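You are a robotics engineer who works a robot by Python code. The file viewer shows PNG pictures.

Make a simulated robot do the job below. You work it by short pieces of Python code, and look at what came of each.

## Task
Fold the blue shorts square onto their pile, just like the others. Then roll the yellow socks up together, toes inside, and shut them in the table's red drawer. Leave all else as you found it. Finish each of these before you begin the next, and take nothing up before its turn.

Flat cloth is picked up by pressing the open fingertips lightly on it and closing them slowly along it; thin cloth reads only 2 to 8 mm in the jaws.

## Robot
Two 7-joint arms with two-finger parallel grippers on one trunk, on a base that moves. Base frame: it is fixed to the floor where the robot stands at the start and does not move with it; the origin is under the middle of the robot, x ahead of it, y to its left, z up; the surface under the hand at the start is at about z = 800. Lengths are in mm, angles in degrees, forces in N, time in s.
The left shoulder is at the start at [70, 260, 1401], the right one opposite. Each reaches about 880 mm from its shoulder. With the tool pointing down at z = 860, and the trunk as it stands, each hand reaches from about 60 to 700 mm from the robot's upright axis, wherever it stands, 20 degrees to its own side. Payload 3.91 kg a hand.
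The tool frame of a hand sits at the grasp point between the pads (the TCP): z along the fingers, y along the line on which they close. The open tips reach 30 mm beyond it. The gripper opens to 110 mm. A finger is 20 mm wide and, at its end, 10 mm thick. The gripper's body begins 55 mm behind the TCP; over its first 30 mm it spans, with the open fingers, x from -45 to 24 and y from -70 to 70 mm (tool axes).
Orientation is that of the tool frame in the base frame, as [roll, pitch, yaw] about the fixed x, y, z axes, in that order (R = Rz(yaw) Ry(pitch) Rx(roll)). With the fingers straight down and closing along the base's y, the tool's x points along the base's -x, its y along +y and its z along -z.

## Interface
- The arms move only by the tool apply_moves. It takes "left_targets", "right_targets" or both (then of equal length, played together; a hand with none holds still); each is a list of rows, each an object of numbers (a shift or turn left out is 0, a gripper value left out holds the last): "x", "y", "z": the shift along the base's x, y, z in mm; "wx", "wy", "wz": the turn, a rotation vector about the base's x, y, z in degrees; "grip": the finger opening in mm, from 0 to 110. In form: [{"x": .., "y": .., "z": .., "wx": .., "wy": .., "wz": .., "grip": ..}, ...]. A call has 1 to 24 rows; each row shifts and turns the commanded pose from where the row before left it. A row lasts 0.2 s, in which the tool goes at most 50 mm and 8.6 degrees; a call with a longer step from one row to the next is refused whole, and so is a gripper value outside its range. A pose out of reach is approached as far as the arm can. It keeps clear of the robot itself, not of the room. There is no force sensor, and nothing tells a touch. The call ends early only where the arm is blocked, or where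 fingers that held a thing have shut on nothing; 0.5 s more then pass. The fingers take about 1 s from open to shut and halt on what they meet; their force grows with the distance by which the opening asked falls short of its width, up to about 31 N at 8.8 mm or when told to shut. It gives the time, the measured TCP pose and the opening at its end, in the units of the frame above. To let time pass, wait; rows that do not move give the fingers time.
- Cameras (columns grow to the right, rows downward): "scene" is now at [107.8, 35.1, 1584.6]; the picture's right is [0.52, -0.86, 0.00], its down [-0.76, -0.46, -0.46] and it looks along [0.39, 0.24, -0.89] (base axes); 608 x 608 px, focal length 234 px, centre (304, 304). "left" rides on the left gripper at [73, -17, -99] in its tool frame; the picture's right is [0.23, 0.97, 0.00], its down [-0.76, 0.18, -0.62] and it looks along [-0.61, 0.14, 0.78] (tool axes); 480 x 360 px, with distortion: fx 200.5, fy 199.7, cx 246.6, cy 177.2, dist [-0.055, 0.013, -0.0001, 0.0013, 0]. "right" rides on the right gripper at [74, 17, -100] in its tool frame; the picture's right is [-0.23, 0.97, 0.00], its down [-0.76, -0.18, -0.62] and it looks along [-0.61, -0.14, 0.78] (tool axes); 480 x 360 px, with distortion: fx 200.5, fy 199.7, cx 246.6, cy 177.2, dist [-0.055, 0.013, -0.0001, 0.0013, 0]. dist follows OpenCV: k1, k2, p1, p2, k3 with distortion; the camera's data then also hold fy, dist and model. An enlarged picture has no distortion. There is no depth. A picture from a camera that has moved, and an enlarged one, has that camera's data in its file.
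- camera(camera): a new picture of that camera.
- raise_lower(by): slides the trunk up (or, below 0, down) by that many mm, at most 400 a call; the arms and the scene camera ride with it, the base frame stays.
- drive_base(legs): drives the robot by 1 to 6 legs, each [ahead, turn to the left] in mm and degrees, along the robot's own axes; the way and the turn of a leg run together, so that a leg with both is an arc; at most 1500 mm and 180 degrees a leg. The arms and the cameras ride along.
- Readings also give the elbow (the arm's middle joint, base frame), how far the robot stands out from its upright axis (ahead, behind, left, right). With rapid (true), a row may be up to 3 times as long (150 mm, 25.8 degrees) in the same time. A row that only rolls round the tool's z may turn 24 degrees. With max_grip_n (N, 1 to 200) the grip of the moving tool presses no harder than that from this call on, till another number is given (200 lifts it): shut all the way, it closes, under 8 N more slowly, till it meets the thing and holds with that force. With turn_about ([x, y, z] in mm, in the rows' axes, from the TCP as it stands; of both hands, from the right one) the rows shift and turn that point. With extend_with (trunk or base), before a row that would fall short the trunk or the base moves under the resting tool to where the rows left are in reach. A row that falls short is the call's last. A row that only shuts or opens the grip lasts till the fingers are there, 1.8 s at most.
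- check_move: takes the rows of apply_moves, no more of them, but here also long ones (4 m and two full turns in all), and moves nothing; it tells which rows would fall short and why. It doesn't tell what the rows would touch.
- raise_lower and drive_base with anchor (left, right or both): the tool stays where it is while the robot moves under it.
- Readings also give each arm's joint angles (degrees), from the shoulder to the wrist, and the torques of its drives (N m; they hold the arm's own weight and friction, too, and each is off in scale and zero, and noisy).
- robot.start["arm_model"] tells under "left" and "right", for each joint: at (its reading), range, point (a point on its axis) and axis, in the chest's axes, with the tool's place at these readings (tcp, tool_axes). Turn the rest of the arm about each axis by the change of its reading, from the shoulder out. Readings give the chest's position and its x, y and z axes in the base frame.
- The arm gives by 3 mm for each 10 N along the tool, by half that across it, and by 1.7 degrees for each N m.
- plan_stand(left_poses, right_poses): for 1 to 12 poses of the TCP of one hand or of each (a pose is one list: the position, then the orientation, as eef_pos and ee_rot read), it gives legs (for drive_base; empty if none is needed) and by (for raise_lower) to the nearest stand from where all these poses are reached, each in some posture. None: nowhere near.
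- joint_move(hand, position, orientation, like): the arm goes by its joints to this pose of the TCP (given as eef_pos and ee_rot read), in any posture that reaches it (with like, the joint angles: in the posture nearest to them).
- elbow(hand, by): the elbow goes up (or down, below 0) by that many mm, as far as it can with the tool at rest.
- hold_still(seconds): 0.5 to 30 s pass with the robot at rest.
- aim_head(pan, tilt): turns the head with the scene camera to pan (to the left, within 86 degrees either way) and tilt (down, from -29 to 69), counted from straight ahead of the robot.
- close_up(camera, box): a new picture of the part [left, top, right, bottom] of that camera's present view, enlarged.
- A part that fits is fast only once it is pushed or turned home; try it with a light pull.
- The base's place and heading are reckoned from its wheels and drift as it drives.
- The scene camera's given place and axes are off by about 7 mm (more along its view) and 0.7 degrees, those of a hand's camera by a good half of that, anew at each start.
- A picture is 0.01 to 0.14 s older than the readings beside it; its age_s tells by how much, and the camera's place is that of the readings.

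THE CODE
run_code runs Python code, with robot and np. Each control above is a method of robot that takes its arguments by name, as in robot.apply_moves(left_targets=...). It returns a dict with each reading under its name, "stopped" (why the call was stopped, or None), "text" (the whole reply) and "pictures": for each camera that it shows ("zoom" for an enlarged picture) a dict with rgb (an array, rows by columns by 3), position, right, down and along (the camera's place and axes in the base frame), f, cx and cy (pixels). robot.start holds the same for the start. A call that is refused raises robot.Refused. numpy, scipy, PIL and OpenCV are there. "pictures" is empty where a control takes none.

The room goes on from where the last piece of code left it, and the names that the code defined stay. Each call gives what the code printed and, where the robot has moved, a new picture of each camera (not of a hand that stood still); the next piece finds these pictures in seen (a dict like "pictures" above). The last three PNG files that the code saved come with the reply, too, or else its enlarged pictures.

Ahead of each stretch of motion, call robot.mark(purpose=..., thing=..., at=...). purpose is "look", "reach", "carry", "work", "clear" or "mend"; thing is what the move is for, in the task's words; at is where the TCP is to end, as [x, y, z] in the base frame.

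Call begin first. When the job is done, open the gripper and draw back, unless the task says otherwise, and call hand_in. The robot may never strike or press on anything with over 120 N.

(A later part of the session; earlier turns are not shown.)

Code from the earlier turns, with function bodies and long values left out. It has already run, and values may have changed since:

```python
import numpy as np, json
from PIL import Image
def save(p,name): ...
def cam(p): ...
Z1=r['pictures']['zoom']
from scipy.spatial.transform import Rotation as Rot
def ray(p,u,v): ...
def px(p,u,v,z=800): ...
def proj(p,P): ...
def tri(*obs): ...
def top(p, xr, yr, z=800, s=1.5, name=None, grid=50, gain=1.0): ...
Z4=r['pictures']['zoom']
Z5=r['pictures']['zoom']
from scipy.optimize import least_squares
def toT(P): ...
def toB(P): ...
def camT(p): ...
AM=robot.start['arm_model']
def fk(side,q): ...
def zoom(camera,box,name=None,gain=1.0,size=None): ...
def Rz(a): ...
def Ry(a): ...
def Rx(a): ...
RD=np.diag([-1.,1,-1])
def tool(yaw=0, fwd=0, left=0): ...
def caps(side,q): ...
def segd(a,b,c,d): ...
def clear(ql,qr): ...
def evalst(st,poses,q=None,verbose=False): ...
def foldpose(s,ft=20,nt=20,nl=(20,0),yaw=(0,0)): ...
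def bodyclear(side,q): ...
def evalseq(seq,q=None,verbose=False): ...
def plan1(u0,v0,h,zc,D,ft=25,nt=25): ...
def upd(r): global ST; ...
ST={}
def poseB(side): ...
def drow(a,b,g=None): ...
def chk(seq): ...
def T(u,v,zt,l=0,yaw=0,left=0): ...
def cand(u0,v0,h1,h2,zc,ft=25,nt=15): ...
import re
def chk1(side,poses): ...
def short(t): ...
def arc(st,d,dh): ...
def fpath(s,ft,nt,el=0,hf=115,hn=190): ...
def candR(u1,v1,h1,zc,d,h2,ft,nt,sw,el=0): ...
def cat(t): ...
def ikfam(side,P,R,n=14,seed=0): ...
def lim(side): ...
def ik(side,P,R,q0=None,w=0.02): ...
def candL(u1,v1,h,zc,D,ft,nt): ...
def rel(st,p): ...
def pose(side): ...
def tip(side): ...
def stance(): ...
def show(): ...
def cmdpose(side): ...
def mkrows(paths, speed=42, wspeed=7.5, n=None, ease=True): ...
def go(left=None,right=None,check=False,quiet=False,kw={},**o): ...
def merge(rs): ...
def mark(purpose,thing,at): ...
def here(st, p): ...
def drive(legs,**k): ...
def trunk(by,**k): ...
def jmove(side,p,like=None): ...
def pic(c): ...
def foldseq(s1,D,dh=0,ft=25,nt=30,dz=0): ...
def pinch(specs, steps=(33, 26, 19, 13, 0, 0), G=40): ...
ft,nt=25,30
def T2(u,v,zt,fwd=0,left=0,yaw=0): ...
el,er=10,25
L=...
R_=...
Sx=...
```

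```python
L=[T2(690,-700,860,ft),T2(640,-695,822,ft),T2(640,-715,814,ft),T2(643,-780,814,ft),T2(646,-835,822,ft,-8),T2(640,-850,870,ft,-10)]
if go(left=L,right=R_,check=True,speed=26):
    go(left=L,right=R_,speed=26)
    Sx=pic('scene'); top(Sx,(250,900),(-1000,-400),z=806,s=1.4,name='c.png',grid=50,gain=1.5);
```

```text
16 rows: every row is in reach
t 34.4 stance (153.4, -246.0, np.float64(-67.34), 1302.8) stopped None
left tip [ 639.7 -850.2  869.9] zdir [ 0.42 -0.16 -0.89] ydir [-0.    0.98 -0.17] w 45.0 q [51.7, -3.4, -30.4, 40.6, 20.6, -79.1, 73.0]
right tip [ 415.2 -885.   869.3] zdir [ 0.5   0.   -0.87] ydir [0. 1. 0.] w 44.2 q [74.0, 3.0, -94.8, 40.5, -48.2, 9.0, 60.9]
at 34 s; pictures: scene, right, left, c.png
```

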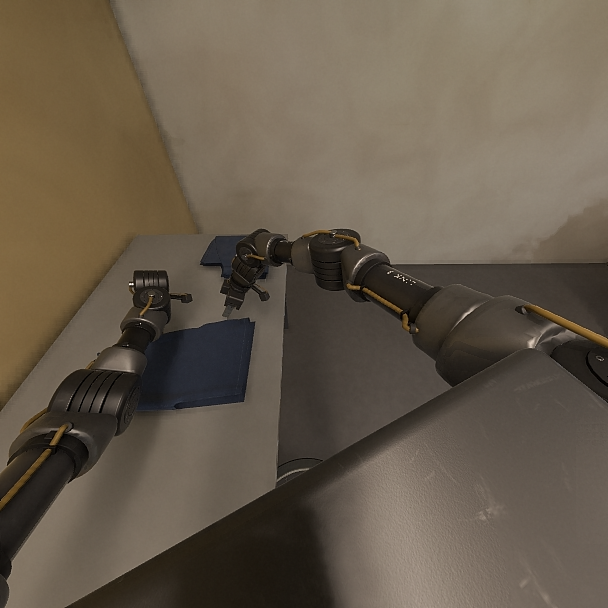

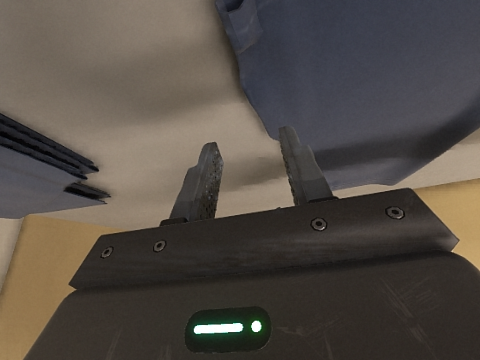

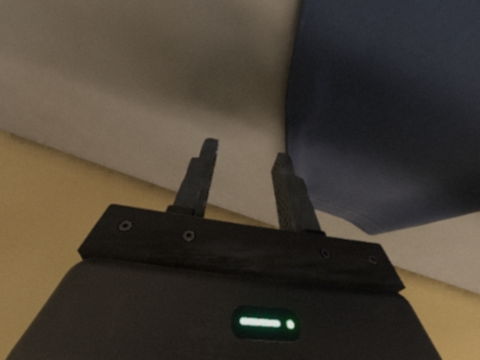

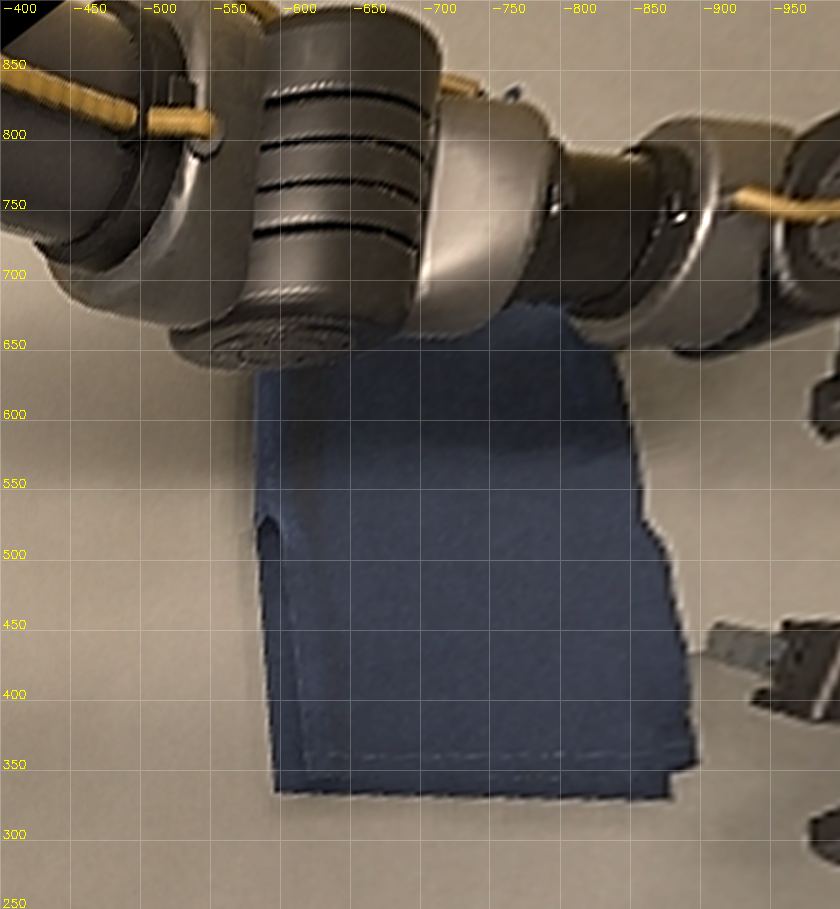

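```python
Zp=camT(zoom('right',[0,90,150,230],'a.png',2.0,1000))
Zq=camT(zoom('scene',[185,215,295,300],'b.png',2.0,1000))
print(Zp['rgb'].shape,Zq['rgb'].shape)
Z1T=camT(Z1);Z4T=camT(Z4);Z5T=camT(Z5)
```

```text
(358, 480, 3) (608, 608, 3)
at 34 s; pictures: a.png, b.png
```

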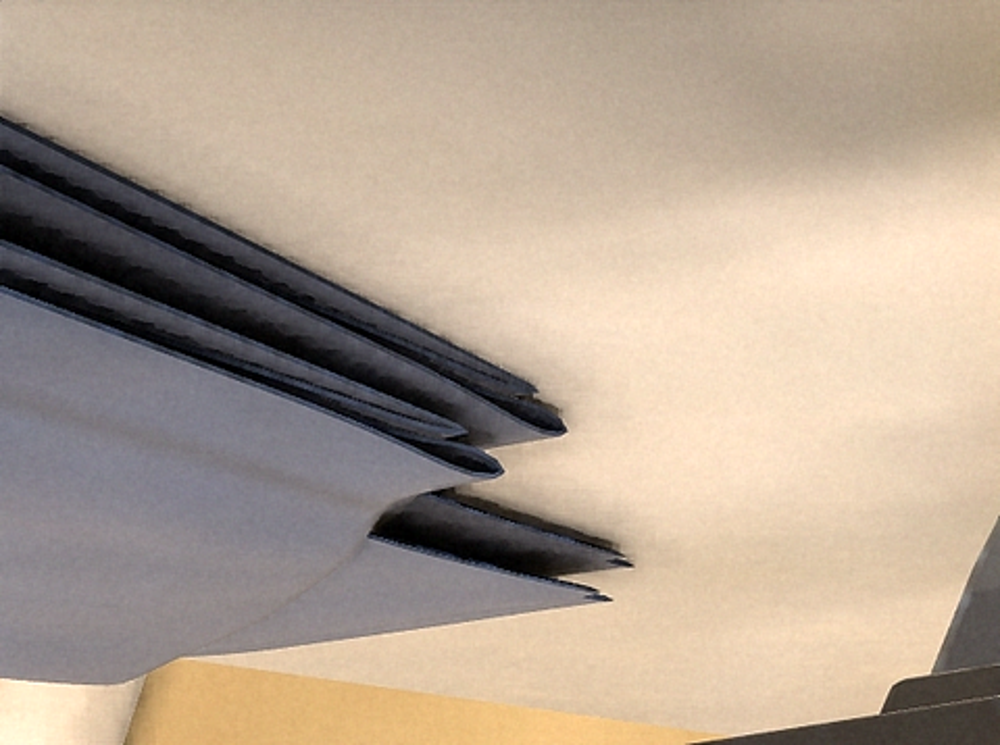

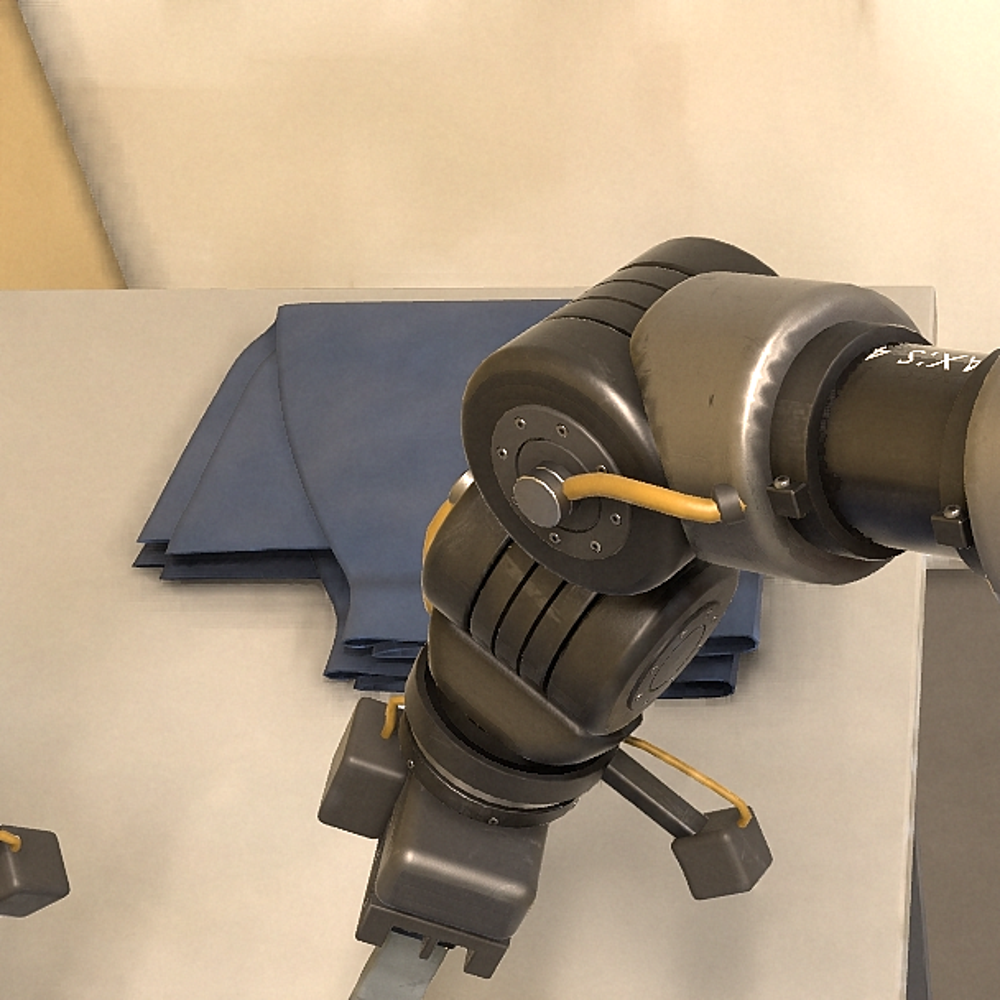

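```python
a=480/1000;b=608/1000
for nm,p1,p2,p3 in [('top waist far corner',(503,470),(343,645),(328,594)),('low waist far corner',(567,430),(323,675),(260,620)),('top leg outer',(612,600),(137,541),(147,302)),('low leg outer',(634,565),(132,566),(108,333))]:
    print(nm,tri((Zp,p1[0]*a,p1[1]*a),(Zq,p2[0]*b,p2[1]*b)),tri((Zp,p1[0]*a,p1[1]*a),(Z4T,p3[0]*b,p3[1]*b)))
for z in (830,840):
  print(z,'fold far',px(Z4T,603*b,117*b,z),px(Zq,280*b,305*b,z),'fold near',px(Z5T,912*b,428*b,z),'waist near',px(Z5T,415*b,840*b,z),'waist far',px(Z4T,328*b,594*b,z))
print('table end',px(Zq,936*b,288*b,800),px(Zq,130*b,290*b,800))
```

```text
top waist far corner (array([  488.6, -1123.2,   822.5]), [2.2, 2.2]) (array([  515.5, -1147.8,   803.3]), [5.3, 5.3])
low waist far corner (array([  501.7, -1120.3,   806. ]), [2.5, 2.5]) (array([  530.4, -1146.1,   784.3]), [4.5, 4.5])
top leg outer (array([  606.6, -1206.6,   817.9]), [3.2, 3.2]) (array([  635.6, -1226.6,   802.1]), [6.2, 6.2])
low leg outer (array([  614.7, -1207.2,   801.5]), [3.2, 3.2]) (array([  644.9, -1228.6,   784. ]), [5.7, 5.7])
830 fold far [  591.6 -1372.7   830. ] [  569.4 -1393.    830. ] fold near [  322.  -1374.3   830. ] waist near [  314.8 -1106.5   830. ] waist far [  502.3 -1103.4   830. ]
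840 fold far [  585.5 -1355.6   840. ] [  563.4 -1377.9   840. ] fold near [  319.3 -1357.3   840. ] waist near [  312.2 -1093.    840. ] waist far [  497.3 -1089.8   840. ]
table end [  213.3 -1441.7   800. ] [  676.4 -1456.6   800. ]
at 34 s; pictures: none, as the robot has not moved
```

```python
def TB(x,y,zt,lean,yaw):  # robot frame, lean = fingers point ahead
    R=Ry(-lean)@Rz(yaw)@RD; return (np.array([x,y,zt],float)-30*R[:,2],R)
zc=1420
def ikall(side,P,R):
    m=AM[side]; lo=np.array(m['range'])[:,0]+1; hi=np.array(m['range'])[:,1]-1; sg=1 if side=='left' else -1; out=[]
    for j3 in (0,30,60,90):
      for j5 in (-50,0,50):
        for j7 in (-100,100):
          q=np.array([30,10,sg*j3,80,j5,-60,j7],float); idx=[0,1,3,4,5,6]
          def f(x):
            qq=q.copy(); qq[idx]=x; p,Rr,_=fk(side,qq)
            return np.concatenate([p-P,200*Rot.from_matrix(Rr@R.T).as_rotvec()])
          s=least_squares(f,q[idx],bounds=(lo[idx],hi[idx]),max_nfev=30,xtol=1e-3,ftol=1e-3); q[idx]=s.x
          if np.linalg.norm(s.fun)<3 and q[1]>-12 and not any(np.abs(q-o).max()<5 for o in out): out.append(q.copy())
    return out
for nm,x,z,l in(('pick',420,803,0),('carry',600,1140,45),('mid',470,1000,45),('end',320,835,42)):
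  for yaw in (90,-90):
    P,R=TB(x,-103,z-zc,l,yaw); print(nm,yaw,[np.round(q).astype(int).tolist() for q in ikall('right',P,R)])
```

```text
pick 90 [[7, -3, -30, 83, 28, -91, -88], [22, 4, -30, 71, -83, -76, 20], [35, 12, -60, 72, -79, -54, 40], [49, 14, -90, 76, -68, -35, 55]]
pick -90 [[22, 4, -30, 71, -83, -76, -160], [7, -3, -30, 83, 28, -91, 92], [11, -11, -30, 74, 74, -86, 47], [35, 12, -60, 72, -79, -54, -140], [49, 14, -90, 76, -68, -35, -125]]
carry 90 [[30, 5, -30, 115, -20, -100, -40], [42, 17, -60, 115, 34, -100, -62], [60, 18, -90, 111, 80, -106, -79]]
carry -90 [[30, 5, -30, 115, -20, -100, 140], [42, 17, -60, 115, 34, -100, 117], [60, 18, -90, 111, 80, -106, 101]]
mid 90 [[28, 23, -60, 121, -51, -95, 24], [45, 28, -90, 122, -8, -93, 8]]
mid -90 [[28, 23, -60, 121, -51, -95, -156], [45, 28, -90, 122, -9, -93, -171]]
end 90 [[-30, -6, -30, 106, 36, -31, -106], [-15, 11, -60, 104, 62, -40, -92], [3, 17, -90, 101, 83, -51, -80]]
end -90 [[-30, -6, -30, 106, 36, -31, 74], [-15, 11, -60, 104, 62, -40, 88], [4, 17, -90, 101, 83, -51, 100]]
at 34 s; pictures: none, as the robot has not moved
```

```python
s=stance(); legs=[(-100,0),(65,-23),(490,0),(0,90.3)]
for d,dh in legs: s=arc(s,d,dh); print(np.round(s))
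mark('reach','blue shorts, cross-fold line',[540,-720,1000])
trunk(110)
drive(legs)
Sx=pic('scene'); top(Sx,(250,900),(-1500,-400),z=806,s=1.05,name='c.png',grid=50,gain=1.5);
```

```text
[ 115. -154.  -67. 1303.]
[ 127. -217.  -90. 1303.]
[ 124. -707.  -90. 1303.]
[ 124. -707.   -0. 1303.]
t 45.2 stance (129.5, -521.1, np.float64(-90.04), 1411.4) stopped stopped in leg 3: the robot was blocked (the scanner: something stands in the base's way); the commanded pose is now the measured one
left tip [  339.5 -1268.5   979.7] zdir [ 0.33 -0.31 -0.89] ydir [ 0.38  0.91 -0.17] w 45.0 q [51.7, -2.9, -30.8, 41.3, 18.6, -79.7, 75.0]
right tip [  118.8 -1213.5   979.8] zdir [ 0.46 -0.19 -0.87] ydir [0.39 0.92 0.  ] w 44.2 q [75.0, 3.3, -98.0, 41.8, -46.4, 10.6, 63.6]
at 45 s; pictures: scene, right, left, c.png
```

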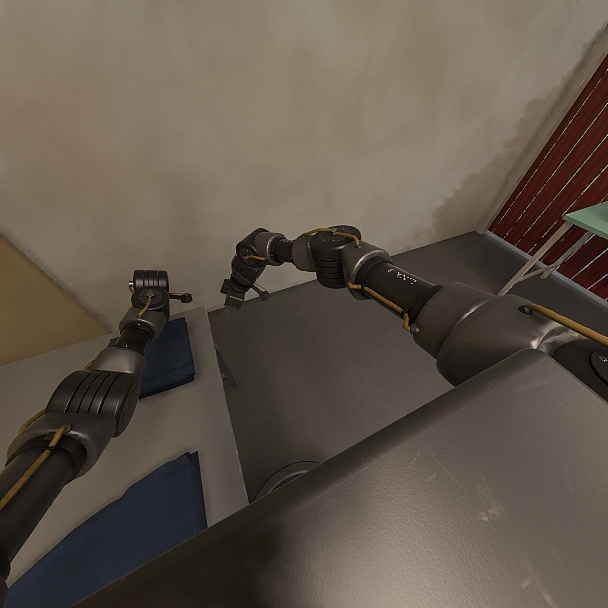

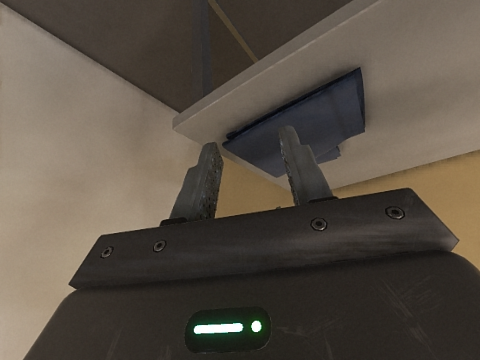

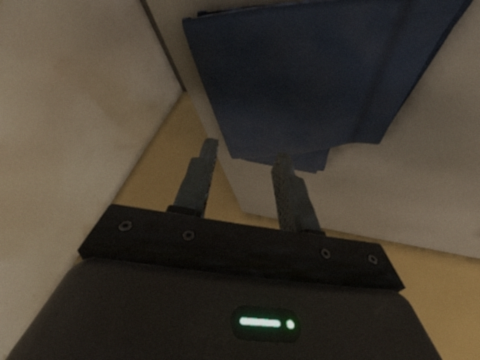

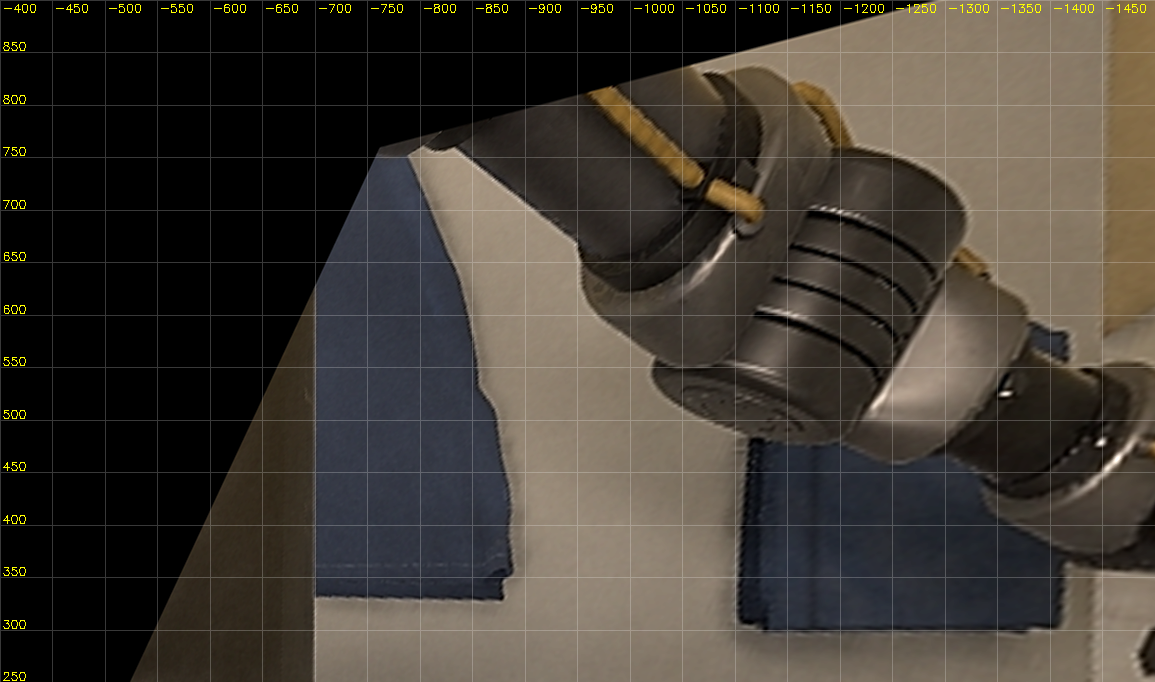

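```python
print(px(Sx,205,308),px(Sx,228,410),px(Sx,248,502), ST['stands out'])
Zs=camT(zoom('scene',[170,290,390,510],'a.png',1.8,1000))
Rr=pic('right'); zoom('right',[120,0,320,150],'b.png',2.2,1000);
```

```text
[  214.  -1428.5   800. ] [ 221.7 -956.8  800. ] [ 227.6 -705.2  800. ] [780.0, 280.0, 320.0, 330.0]
at 45 s; pictures: a.png, b.png
```

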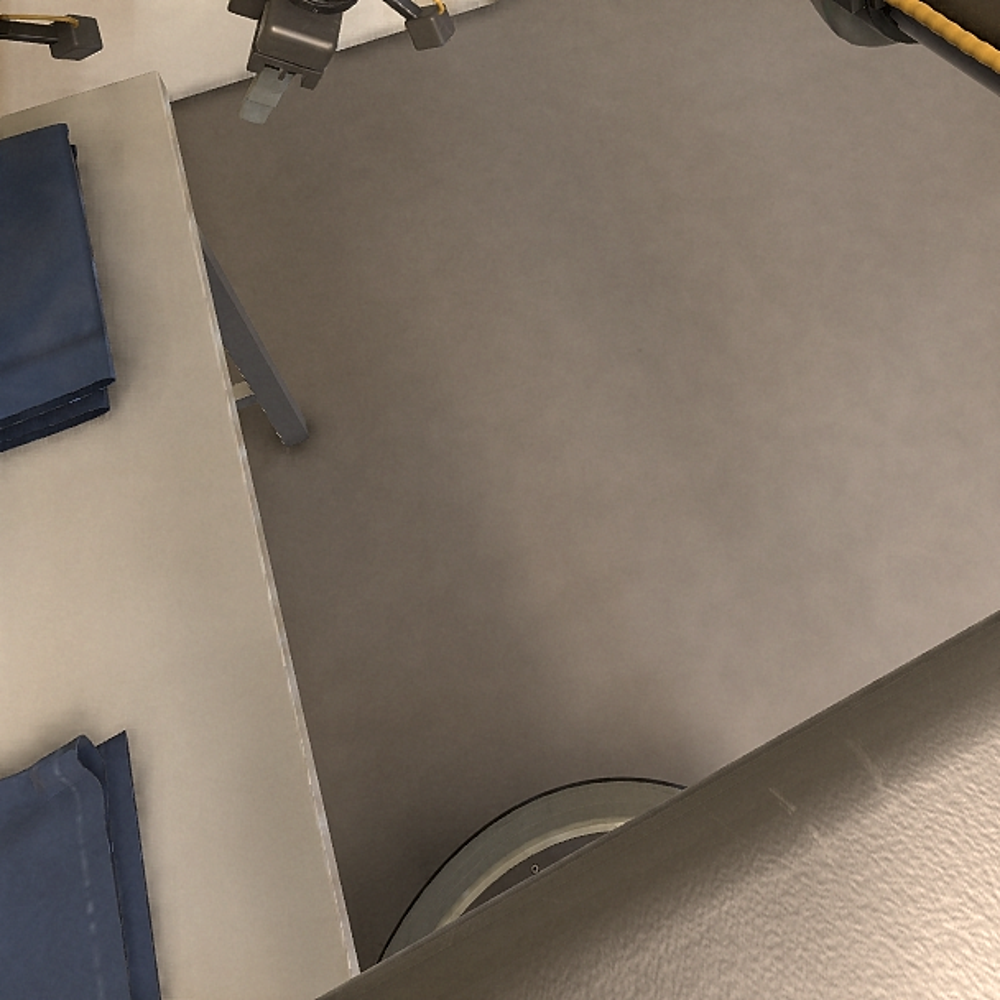

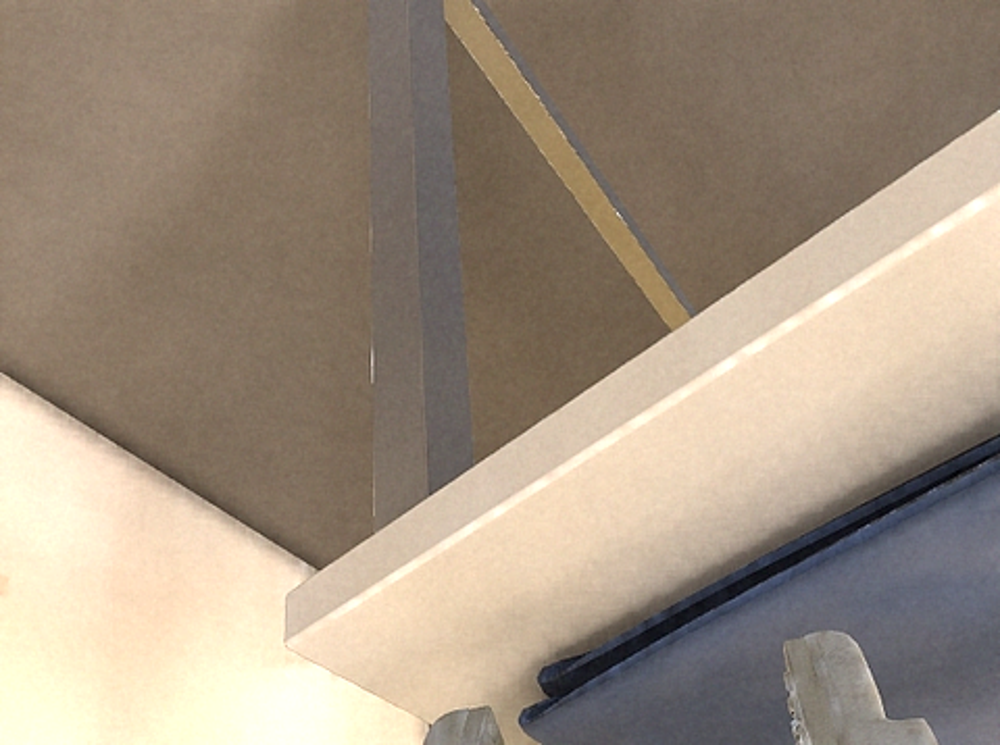

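```python
drive([(0,65)])
Sx=pic('scene'); top(Sx,(250,900),(-1000,-400),z=806,s=1.4,name='c.png',grid=50,gain=1.5);
```

```text
t 48.7 stance (126.8, -522.3, np.float64(-23.64), 1411.4) stopped None
left tip [ 895.7 -625.6  979.7] zdir [ 0.41  0.18 -0.89] ydir [-0.68  0.71 -0.17] w 45.0 q [51.6, -2.9, -30.7, 41.4, 18.6, -79.7, 74.9]
right tip [ 757.  -806.4  979.3] zdir [ 0.36  0.35 -0.87] ydir [-0.69  0.73  0.  ] w 44.2 q [75.0, 3.3, -97.9, 41.7, -46.5, 10.6, 63.5]
at 49 s; pictures: scene, right, left, c.png
```

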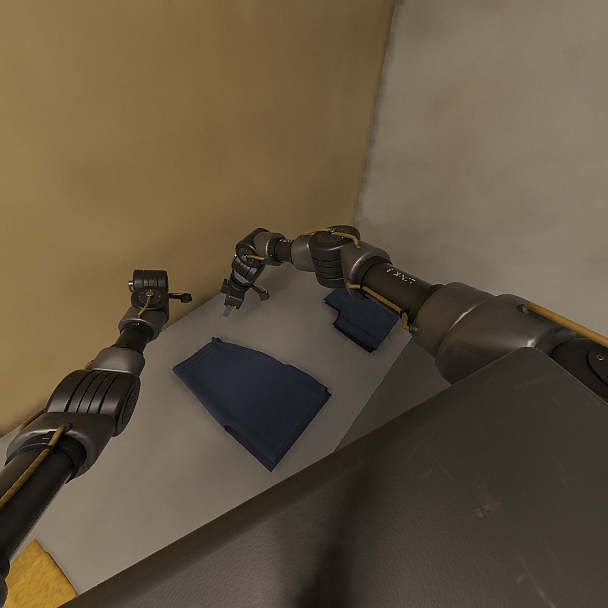

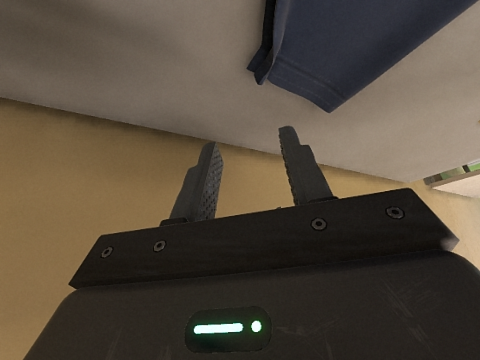

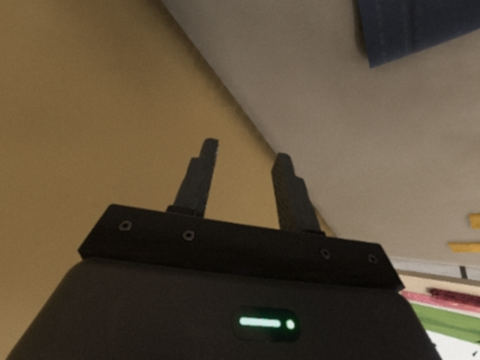

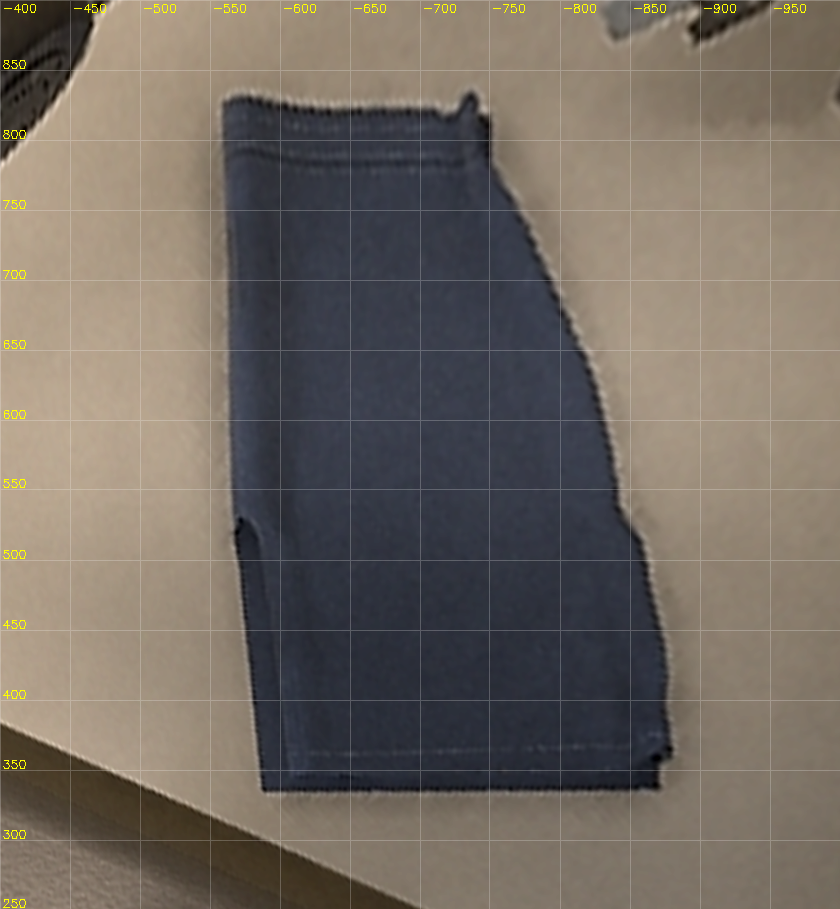

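```python
Zr=camT(zoom('right',[215,20,355,125],'a.png',2.0,900))
Zs=camT(zoom('scene',[165,320,335,490],'b.png',2.0,1100))
top(Zs,(300,870),(-930,-520),z=807,s=1.8,name='c.png',grid=50,gain=1.7);
```

```text
at 49 s; pictures: a.png, b.png, c.png
```

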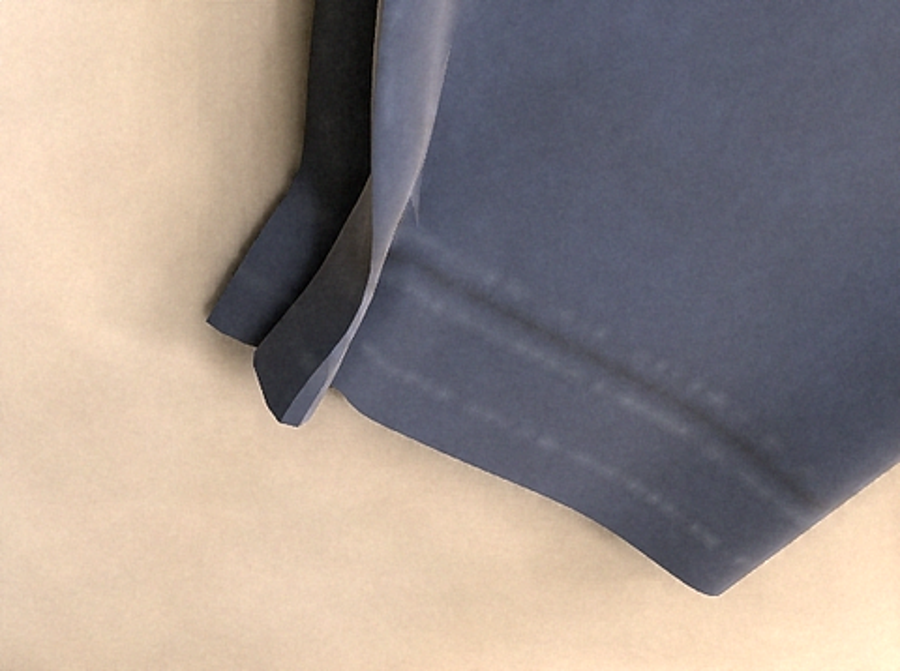

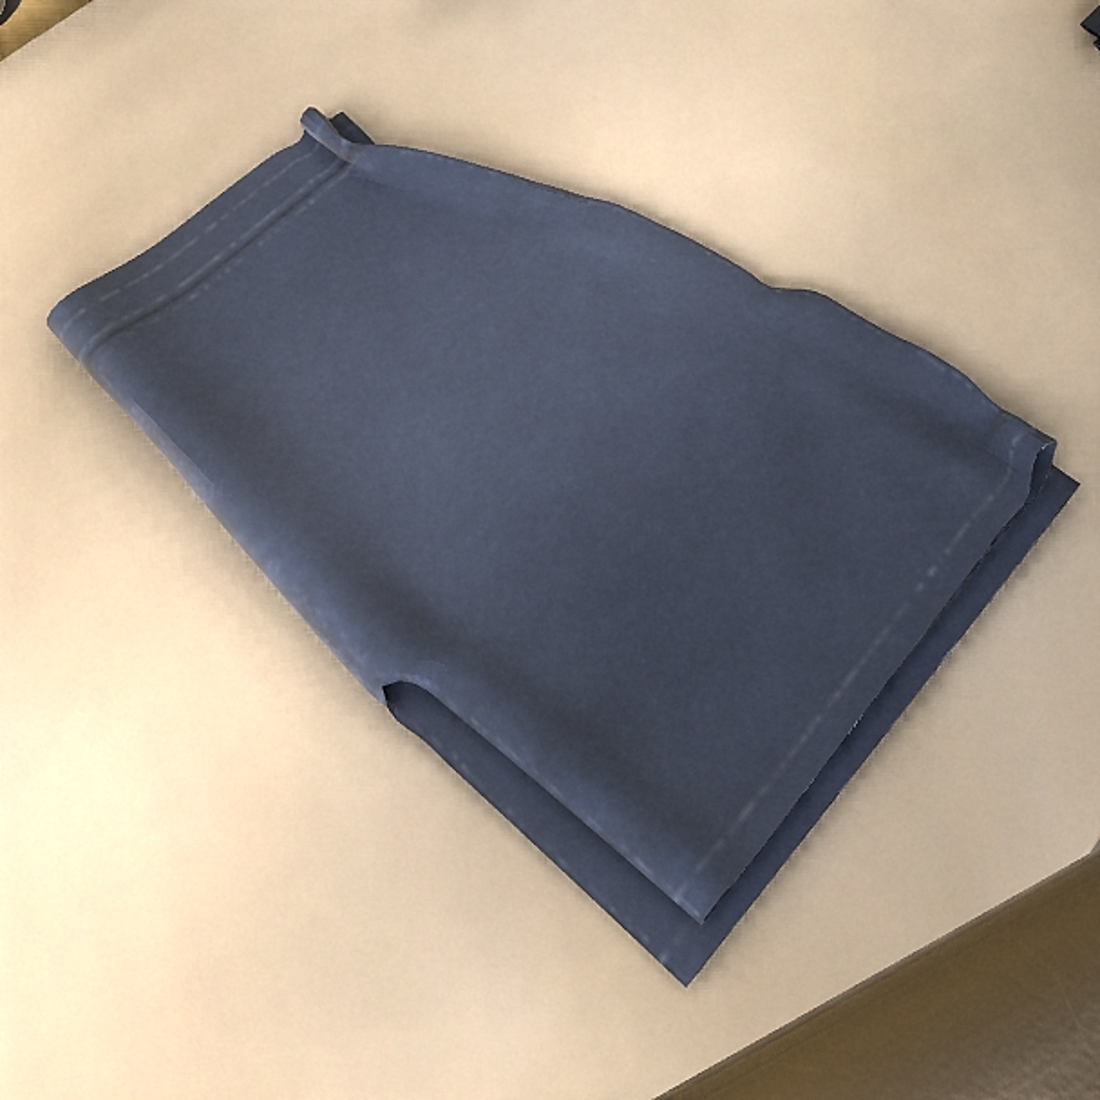

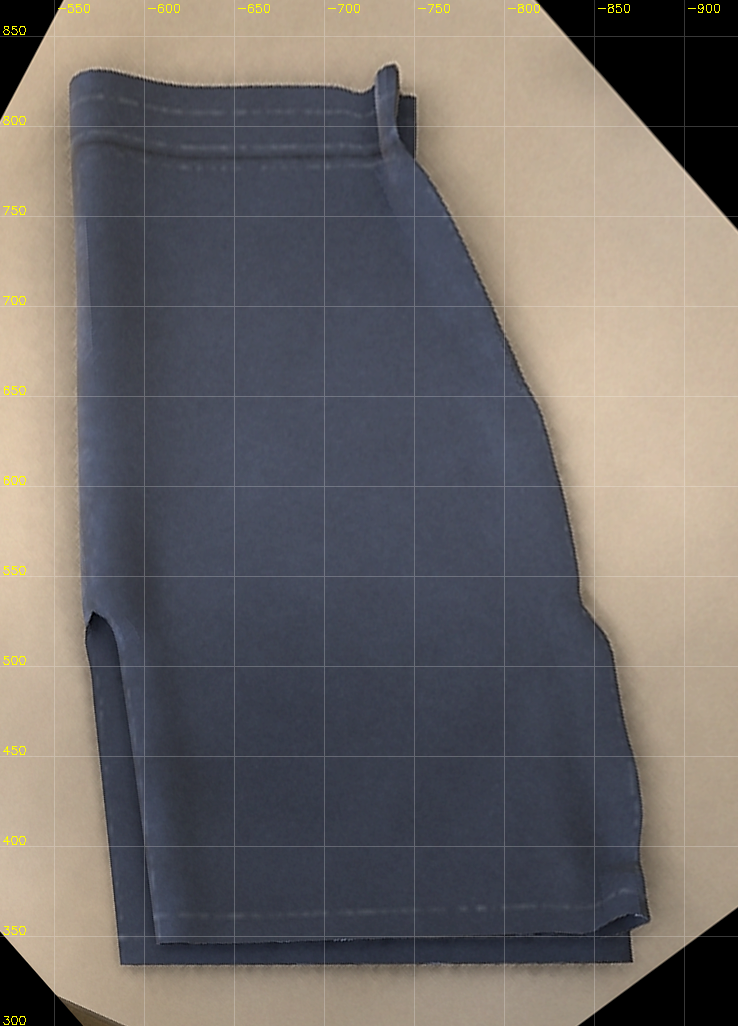

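```python
def Y(u,v,zt,yaw,fwd=0,left=0):
    R=Rx(left)@Ry(-fwd)@Rz(yaw)@RD; return (np.array([u,v,zt],float)-30*R[:,2],R)
st=stance()
for z in (880,803):
  for side,v,yaw in (('left',-600,-90),('right',-815,90)):
    P,R=rel(st,Y(545,v,z,yaw)); print(side,z,np.round(P),[np.round(q).astype(int).tolist() for q in ikall(side,P,R)])
go(left=[Y(545,-600,880,-90),Y(545,-600,803,-90)],right=[Y(545,-815,880,90),Y(545,-815,803,90)],check=True)
```

```text
left 880 [ 414.   97. -501.] []
right 880 [ 500. -100. -501.] [[20, -4, -30, 82, 30, -103, -113], [62, 11, -90, 72, -76, -24, 34]]
left 803 [ 414.   97. -578.] []
right 803 [ 500. -100. -578.] [[32, 2, -30, 56, -68, -72, -21], [43, 7, -60, 54, -72, -48, 2], [55, 8, -90, 57, -65, -26, 20]]
23 rows: left hand would fall short: row 14, 15, 16, 17, 18, 19, 20 (row 14: the arm would meet the robot's body; short by 14.0 mm and 7.0 degrees; another posture of the arm reaches the last pose; with extend_with the robot looks for a place from which the rows are in reach)
at 49 s; pictures: scene
```

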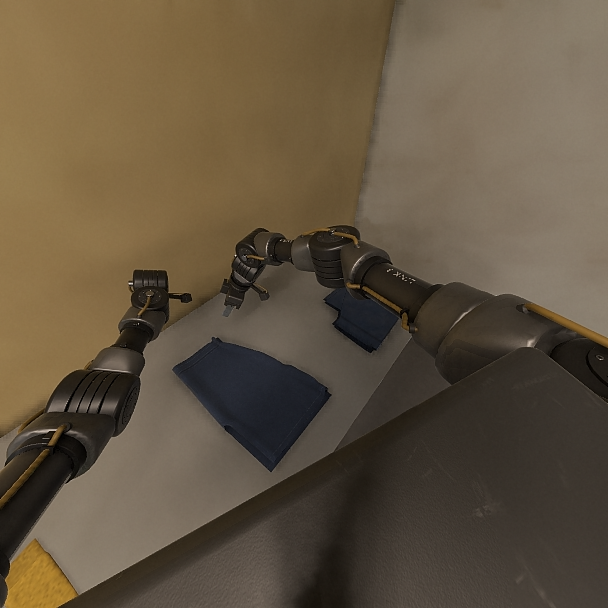

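```python
def ikall(side,P,R,j3s=(0,-30,-45,-60,-90)):
    m=AM[side]; lo=np.array(m['range'])[:,0]+1; hi=np.array(m['range'])[:,1]-1; out=[]
    for j3 in j3s:
      for j5 in (-50,0,50):
        for j7 in (-100,100):
          q=np.array([30,10,j3,80,j5,-60,j7],float); idx=[0,1,3,4,5,6]
          def f(x):
            qq=q.copy(); qq[idx]=x; p,Rr,_=fk(side,qq)
            return np.concatenate([p-P,200*Rot.from_matrix(Rr@R.T).as_rotvec()])
          s=least_squares(f,q[idx],bounds=(lo[idx],hi[idx]),max_nfev=30,xtol=1e-3,ftol=1e-3); q[idx]=s.x
          if np.linalg.norm(s.fun)<3 and q[1]>-12 and not any(np.abs(q-o).max()<5 for o in out): out.append(q.copy())
    return out
def lst(side,p,st=None): return [np.round(q).astype(int).tolist() for q in ikall(side,*rel(st or stance(),p))]
for z in (860,803): print(z,lst('left',Y(545,-600,z,-90)))
```

```text
860 [[7, -1, -30, 97, 11, -103, -47], [12, 3, -45, 94, 46, -105, -67], [21, 6, -60, 89, 77, -111, -84], [55, 15, -90, 89, -79, -33, 94]]
803 [[6, -2, -30, 86, 19, -93, -55], [35, 11, -60, 74, -82, -55, 67], [50, 13, -90, 78, -70, -36, 82]]
at 49 s; pictures: none, as the robot has not moved
```

```python
mark('reach','blue shorts, cross-fold line',[545,-600,900])
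r=jmove('left',Y(545,-600,872,-90),like=[56,15,-90,90,-79,-33,94]); print(r['stopped'])
L=[(*Y(545,-600,855,-90),58)]; R_=[(*Y(545,-815,855,90),58)]
mark('reach','blue shorts, cross-fold line',[545,-815,885])
if go(left=L,right=R_,check=True): go(left=L,right=R_)
B={c:pic(c) for c in('left','right')}
a=top(B['left'],(440,650),(-780,-520),z=808,s=2.2,grid=20,gain=1.9); b=top(B['right'],(440,650),(-900,-640),z=808,s=2.2,grid=20,gain=1.6)
Image.fromarray(np.hstack([a,b])).save('a.png')
```

```text
None
9 rows: every row is in reach
t 53.6 stance (126.8, -522.3, np.float64(-23.64), 1412.3) stopped None
left tip [ 545.  -600.4  855. ] zdir [-0.01 -0.   -1.  ] ydir [ 1.    0.   -0.01] w 58.0 q [63.0, 13.2, -104.7, 89.4, -68.3, -25.6, 98.4]
right tip [ 544.9 -815.1  855.3] zdir [-0.  0. -1.] ydir [-1. -0.  0.] w 58.2 q [72.6, 6.8, -118.6, 72.8, -55.9, -7.9, 44.0]
at 54 s; pictures: scene, right, left, a.png
```

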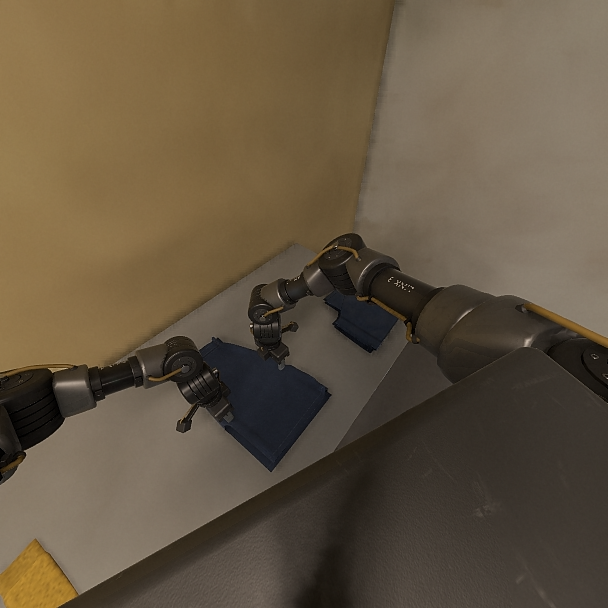

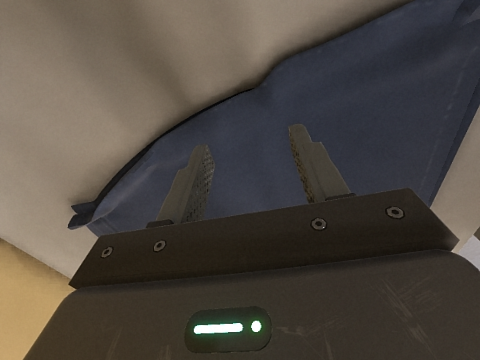

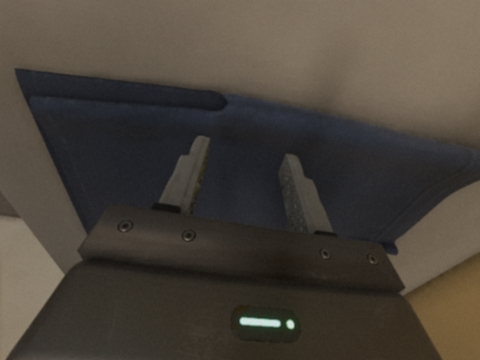

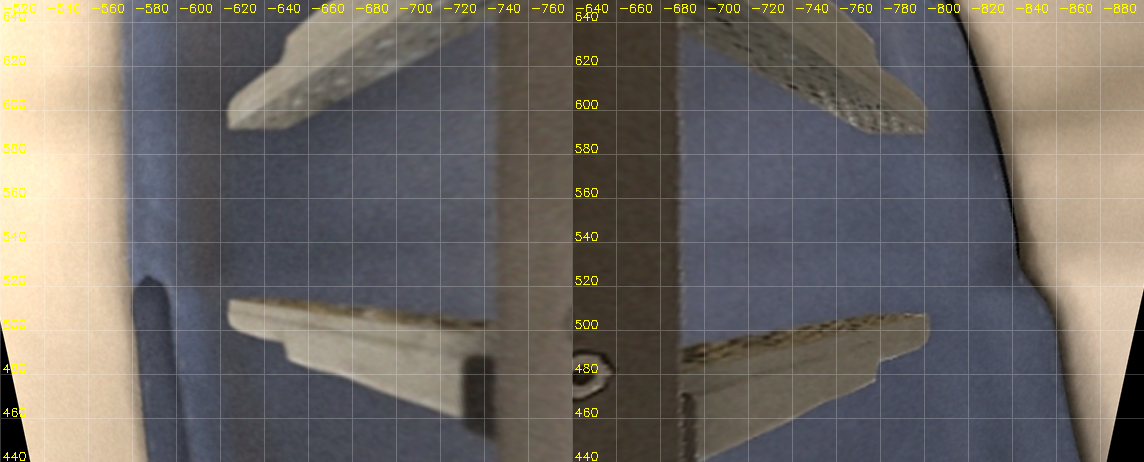

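```python
st=stance()
def RB(x,y,zt,lean,yaw,st=None):
    st=st or stance(); P,R=TB(x,y,zt,lean,yaw); return Rz(st[2])@P+[st[0],st[1],0],Rz(st[2])@R
gl,gr=(540,-612),(540,-815)
def liftpath():
    L=[Y(*gl,900,-90,5),Y(gl[0]+15,gl[1],1020,-90,22),RB(540,101.5,1160,38,-90)]
    R_=[Y(*gr,900,90,5),Y(gr[0]+15,gr[1],1020,90,22),RB(540,-101.5,1160,38,90)]
    return L,R_
L,R_=liftpath()
L2=[RB(660,101.5,1130,42,-90),RB(520,101.5,1010,42,-90),RB(335,101.5,845,42,-90)]
R2=[RB(660,-101.5,1130,42,90),RB(520,-101.5,1010,42,90),RB(335,-101.5,845,42,90)]
print(chk([(st,a,b) for a,b in zip([Y(*gl,803,-90)]+L+L2,[Y(*gr,803,90)]+R_+R2)])['text'])
```

```text
left hand would fall short: row 7 (row 7: the arm would meet the other arm; short by 192.0 mm and 0.0 degrees; another posture of the arm reaches the last pose; with extend_with the robot looks for a place from which the rows are in reach)
right hand would fall short: row 7 (row 7: joint 3, 5 at its end (1 is at the shoulder); short by 138.0 mm and 1.0 degrees; another posture of the arm reaches the last pose; with extend_with the robot looks for a place from which the rows are in reach)
at 54 s; pictures: scene
```

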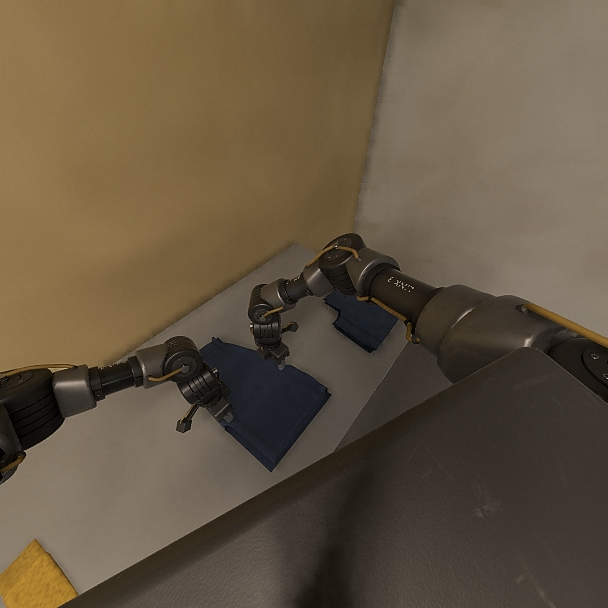

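```python
for cl,l1,l2,l3,xe in ((38,42,42,42,400),(38,42,35,25,335),(50,55,50,42,335),(60,60,50,40,335),(38,35,25,15,335),(60,60,50,35,380)):
    L=[Y(*gl,900,-90,8),Y(gl[0]+15,gl[1],1020,-90,cl*.6),RB(560,101.5,1160,cl,-90)]
    R_=[Y(*gr,900,90,8),Y(gr[0]+15,gr[1],1020,90,cl*.6),RB(560,-101.5,1160,cl,90)]
    L2=[RB(xe+325,101.5,1130,l1,-90),RB(xe+185,101.5,1010,l2,-90),RB(xe,101.5,845,l3,-90)]
    R2=[RB(xe+325,-101.5,1130,l1,90),RB(xe+185,-101.5,1010,l2,90),RB(xe,-101.5,845,l3,90)]
    print((cl,l1,l2,l3,xe),re.sub(r'; another.*?reach\)','',chk([(st,a,b) for a,b in zip([Y(*gl,803,-90)]+L+L2,[Y(*gr,803,90)]+R_+R2)])['text']))
```

```text
(38, 42, 42, 42, 400) every row is in reach
(38, 42, 35, 25, 335) every row is in reach
(50, 55, 50, 42, 335) left hand would fall short: row 6, 7 (row 6: the arm would meet the other arm; short by 20.0 mm and 1.0 degrees
right hand would fall short: row 7 (row 7: joint 3, 5 at its end (1 is at the shoulder); short by 208.0 mm and 6.0 degrees
(60, 60, 50, 40, 335) left hand would fall short: row 6, 7 (row 6: the arm would meet the other arm; short by 28.0 mm and 2.0 degrees
right hand would fall short: row 4, 7 (row 4: the arm would meet the other arm; short by 24.0 mm and 6.0 degrees
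(38, 35, 25, 15, 335) every row is in reach
(60, 60, 50, 35, 380) right hand would fall short: row 4 (row 4: the arm would meet the other arm; short by 24.0 mm and 6.0 degrees
at 54 s; pictures: scene
```

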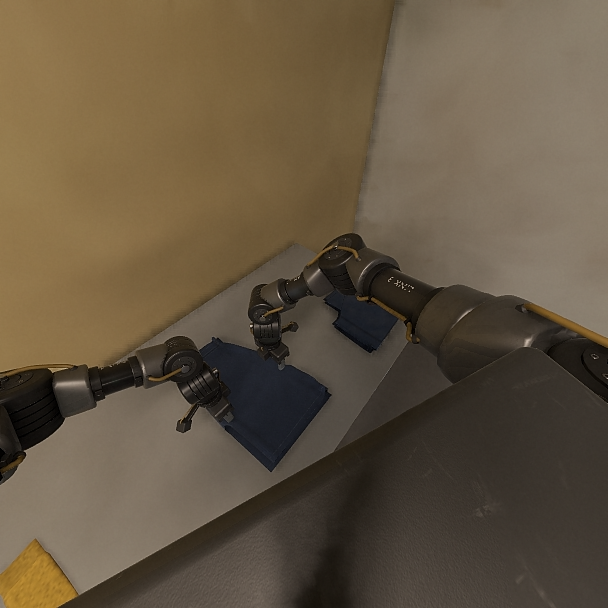

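```python
mark('reach','blue shorts, cross-fold line',[540,-815,831])
go(left=[Y(*gl,815,-90),Y(*gl,801,-90)],right=[Y(*gr,815,90),Y(*gr,801,90)],n=4)
mark('work','blue shorts, fold across',[540,-815,831])
pinch(dict(left=[0,0,0],right=[0,0,0]),steps=(51,44,37,30,24,18,0,0),G=58)
zoom('left',[150,40,350,190],'a.png',1.8,800);zoom('right',[150,40,350,190],'b.png',1.6,800);
```

```text
t 54.8 stance (126.8, -522.3, np.float64(-23.64), 1412.7) stopped None
left tip [ 539.7 -612.6  804.5] zdir [ 0.   -0.01 -1.  ] ydir [1. 0. 0.] w 58.0 q [58.1, 9.7, -106.5, 78.6, -61.4, -26.5, 90.4]
right tip [ 539.9 -814.9  804.5] zdir [ 0.  0. -1.] ydir [-1. -0. -0.] w 58.5 q [66.7, 4.3, -120.6, 63.0, -51.3, -7.3, 38.6]
t 58.4 stance (126.8, -522.3, np.float64(-23.64), 1412.4) stopped None
left tip [ 540.  -614.3  805.4] zdir [ 0. -0. -1.] ydir [1. 0. 0.] w 8.2 q [58.2, 9.5, -106.4, 78.5, -61.8, -26.6, 90.7]
right tip [ 539.5 -814.3  804.4] zdir [ 0.  0. -1.] ydir [-1. -0. -0.] w 12.0 q [66.7, 4.5, -120.4, 63.4, -51.4, -7.7, 38.9]
at 58 s; pictures: scene, right, left, a.png, b.png
```

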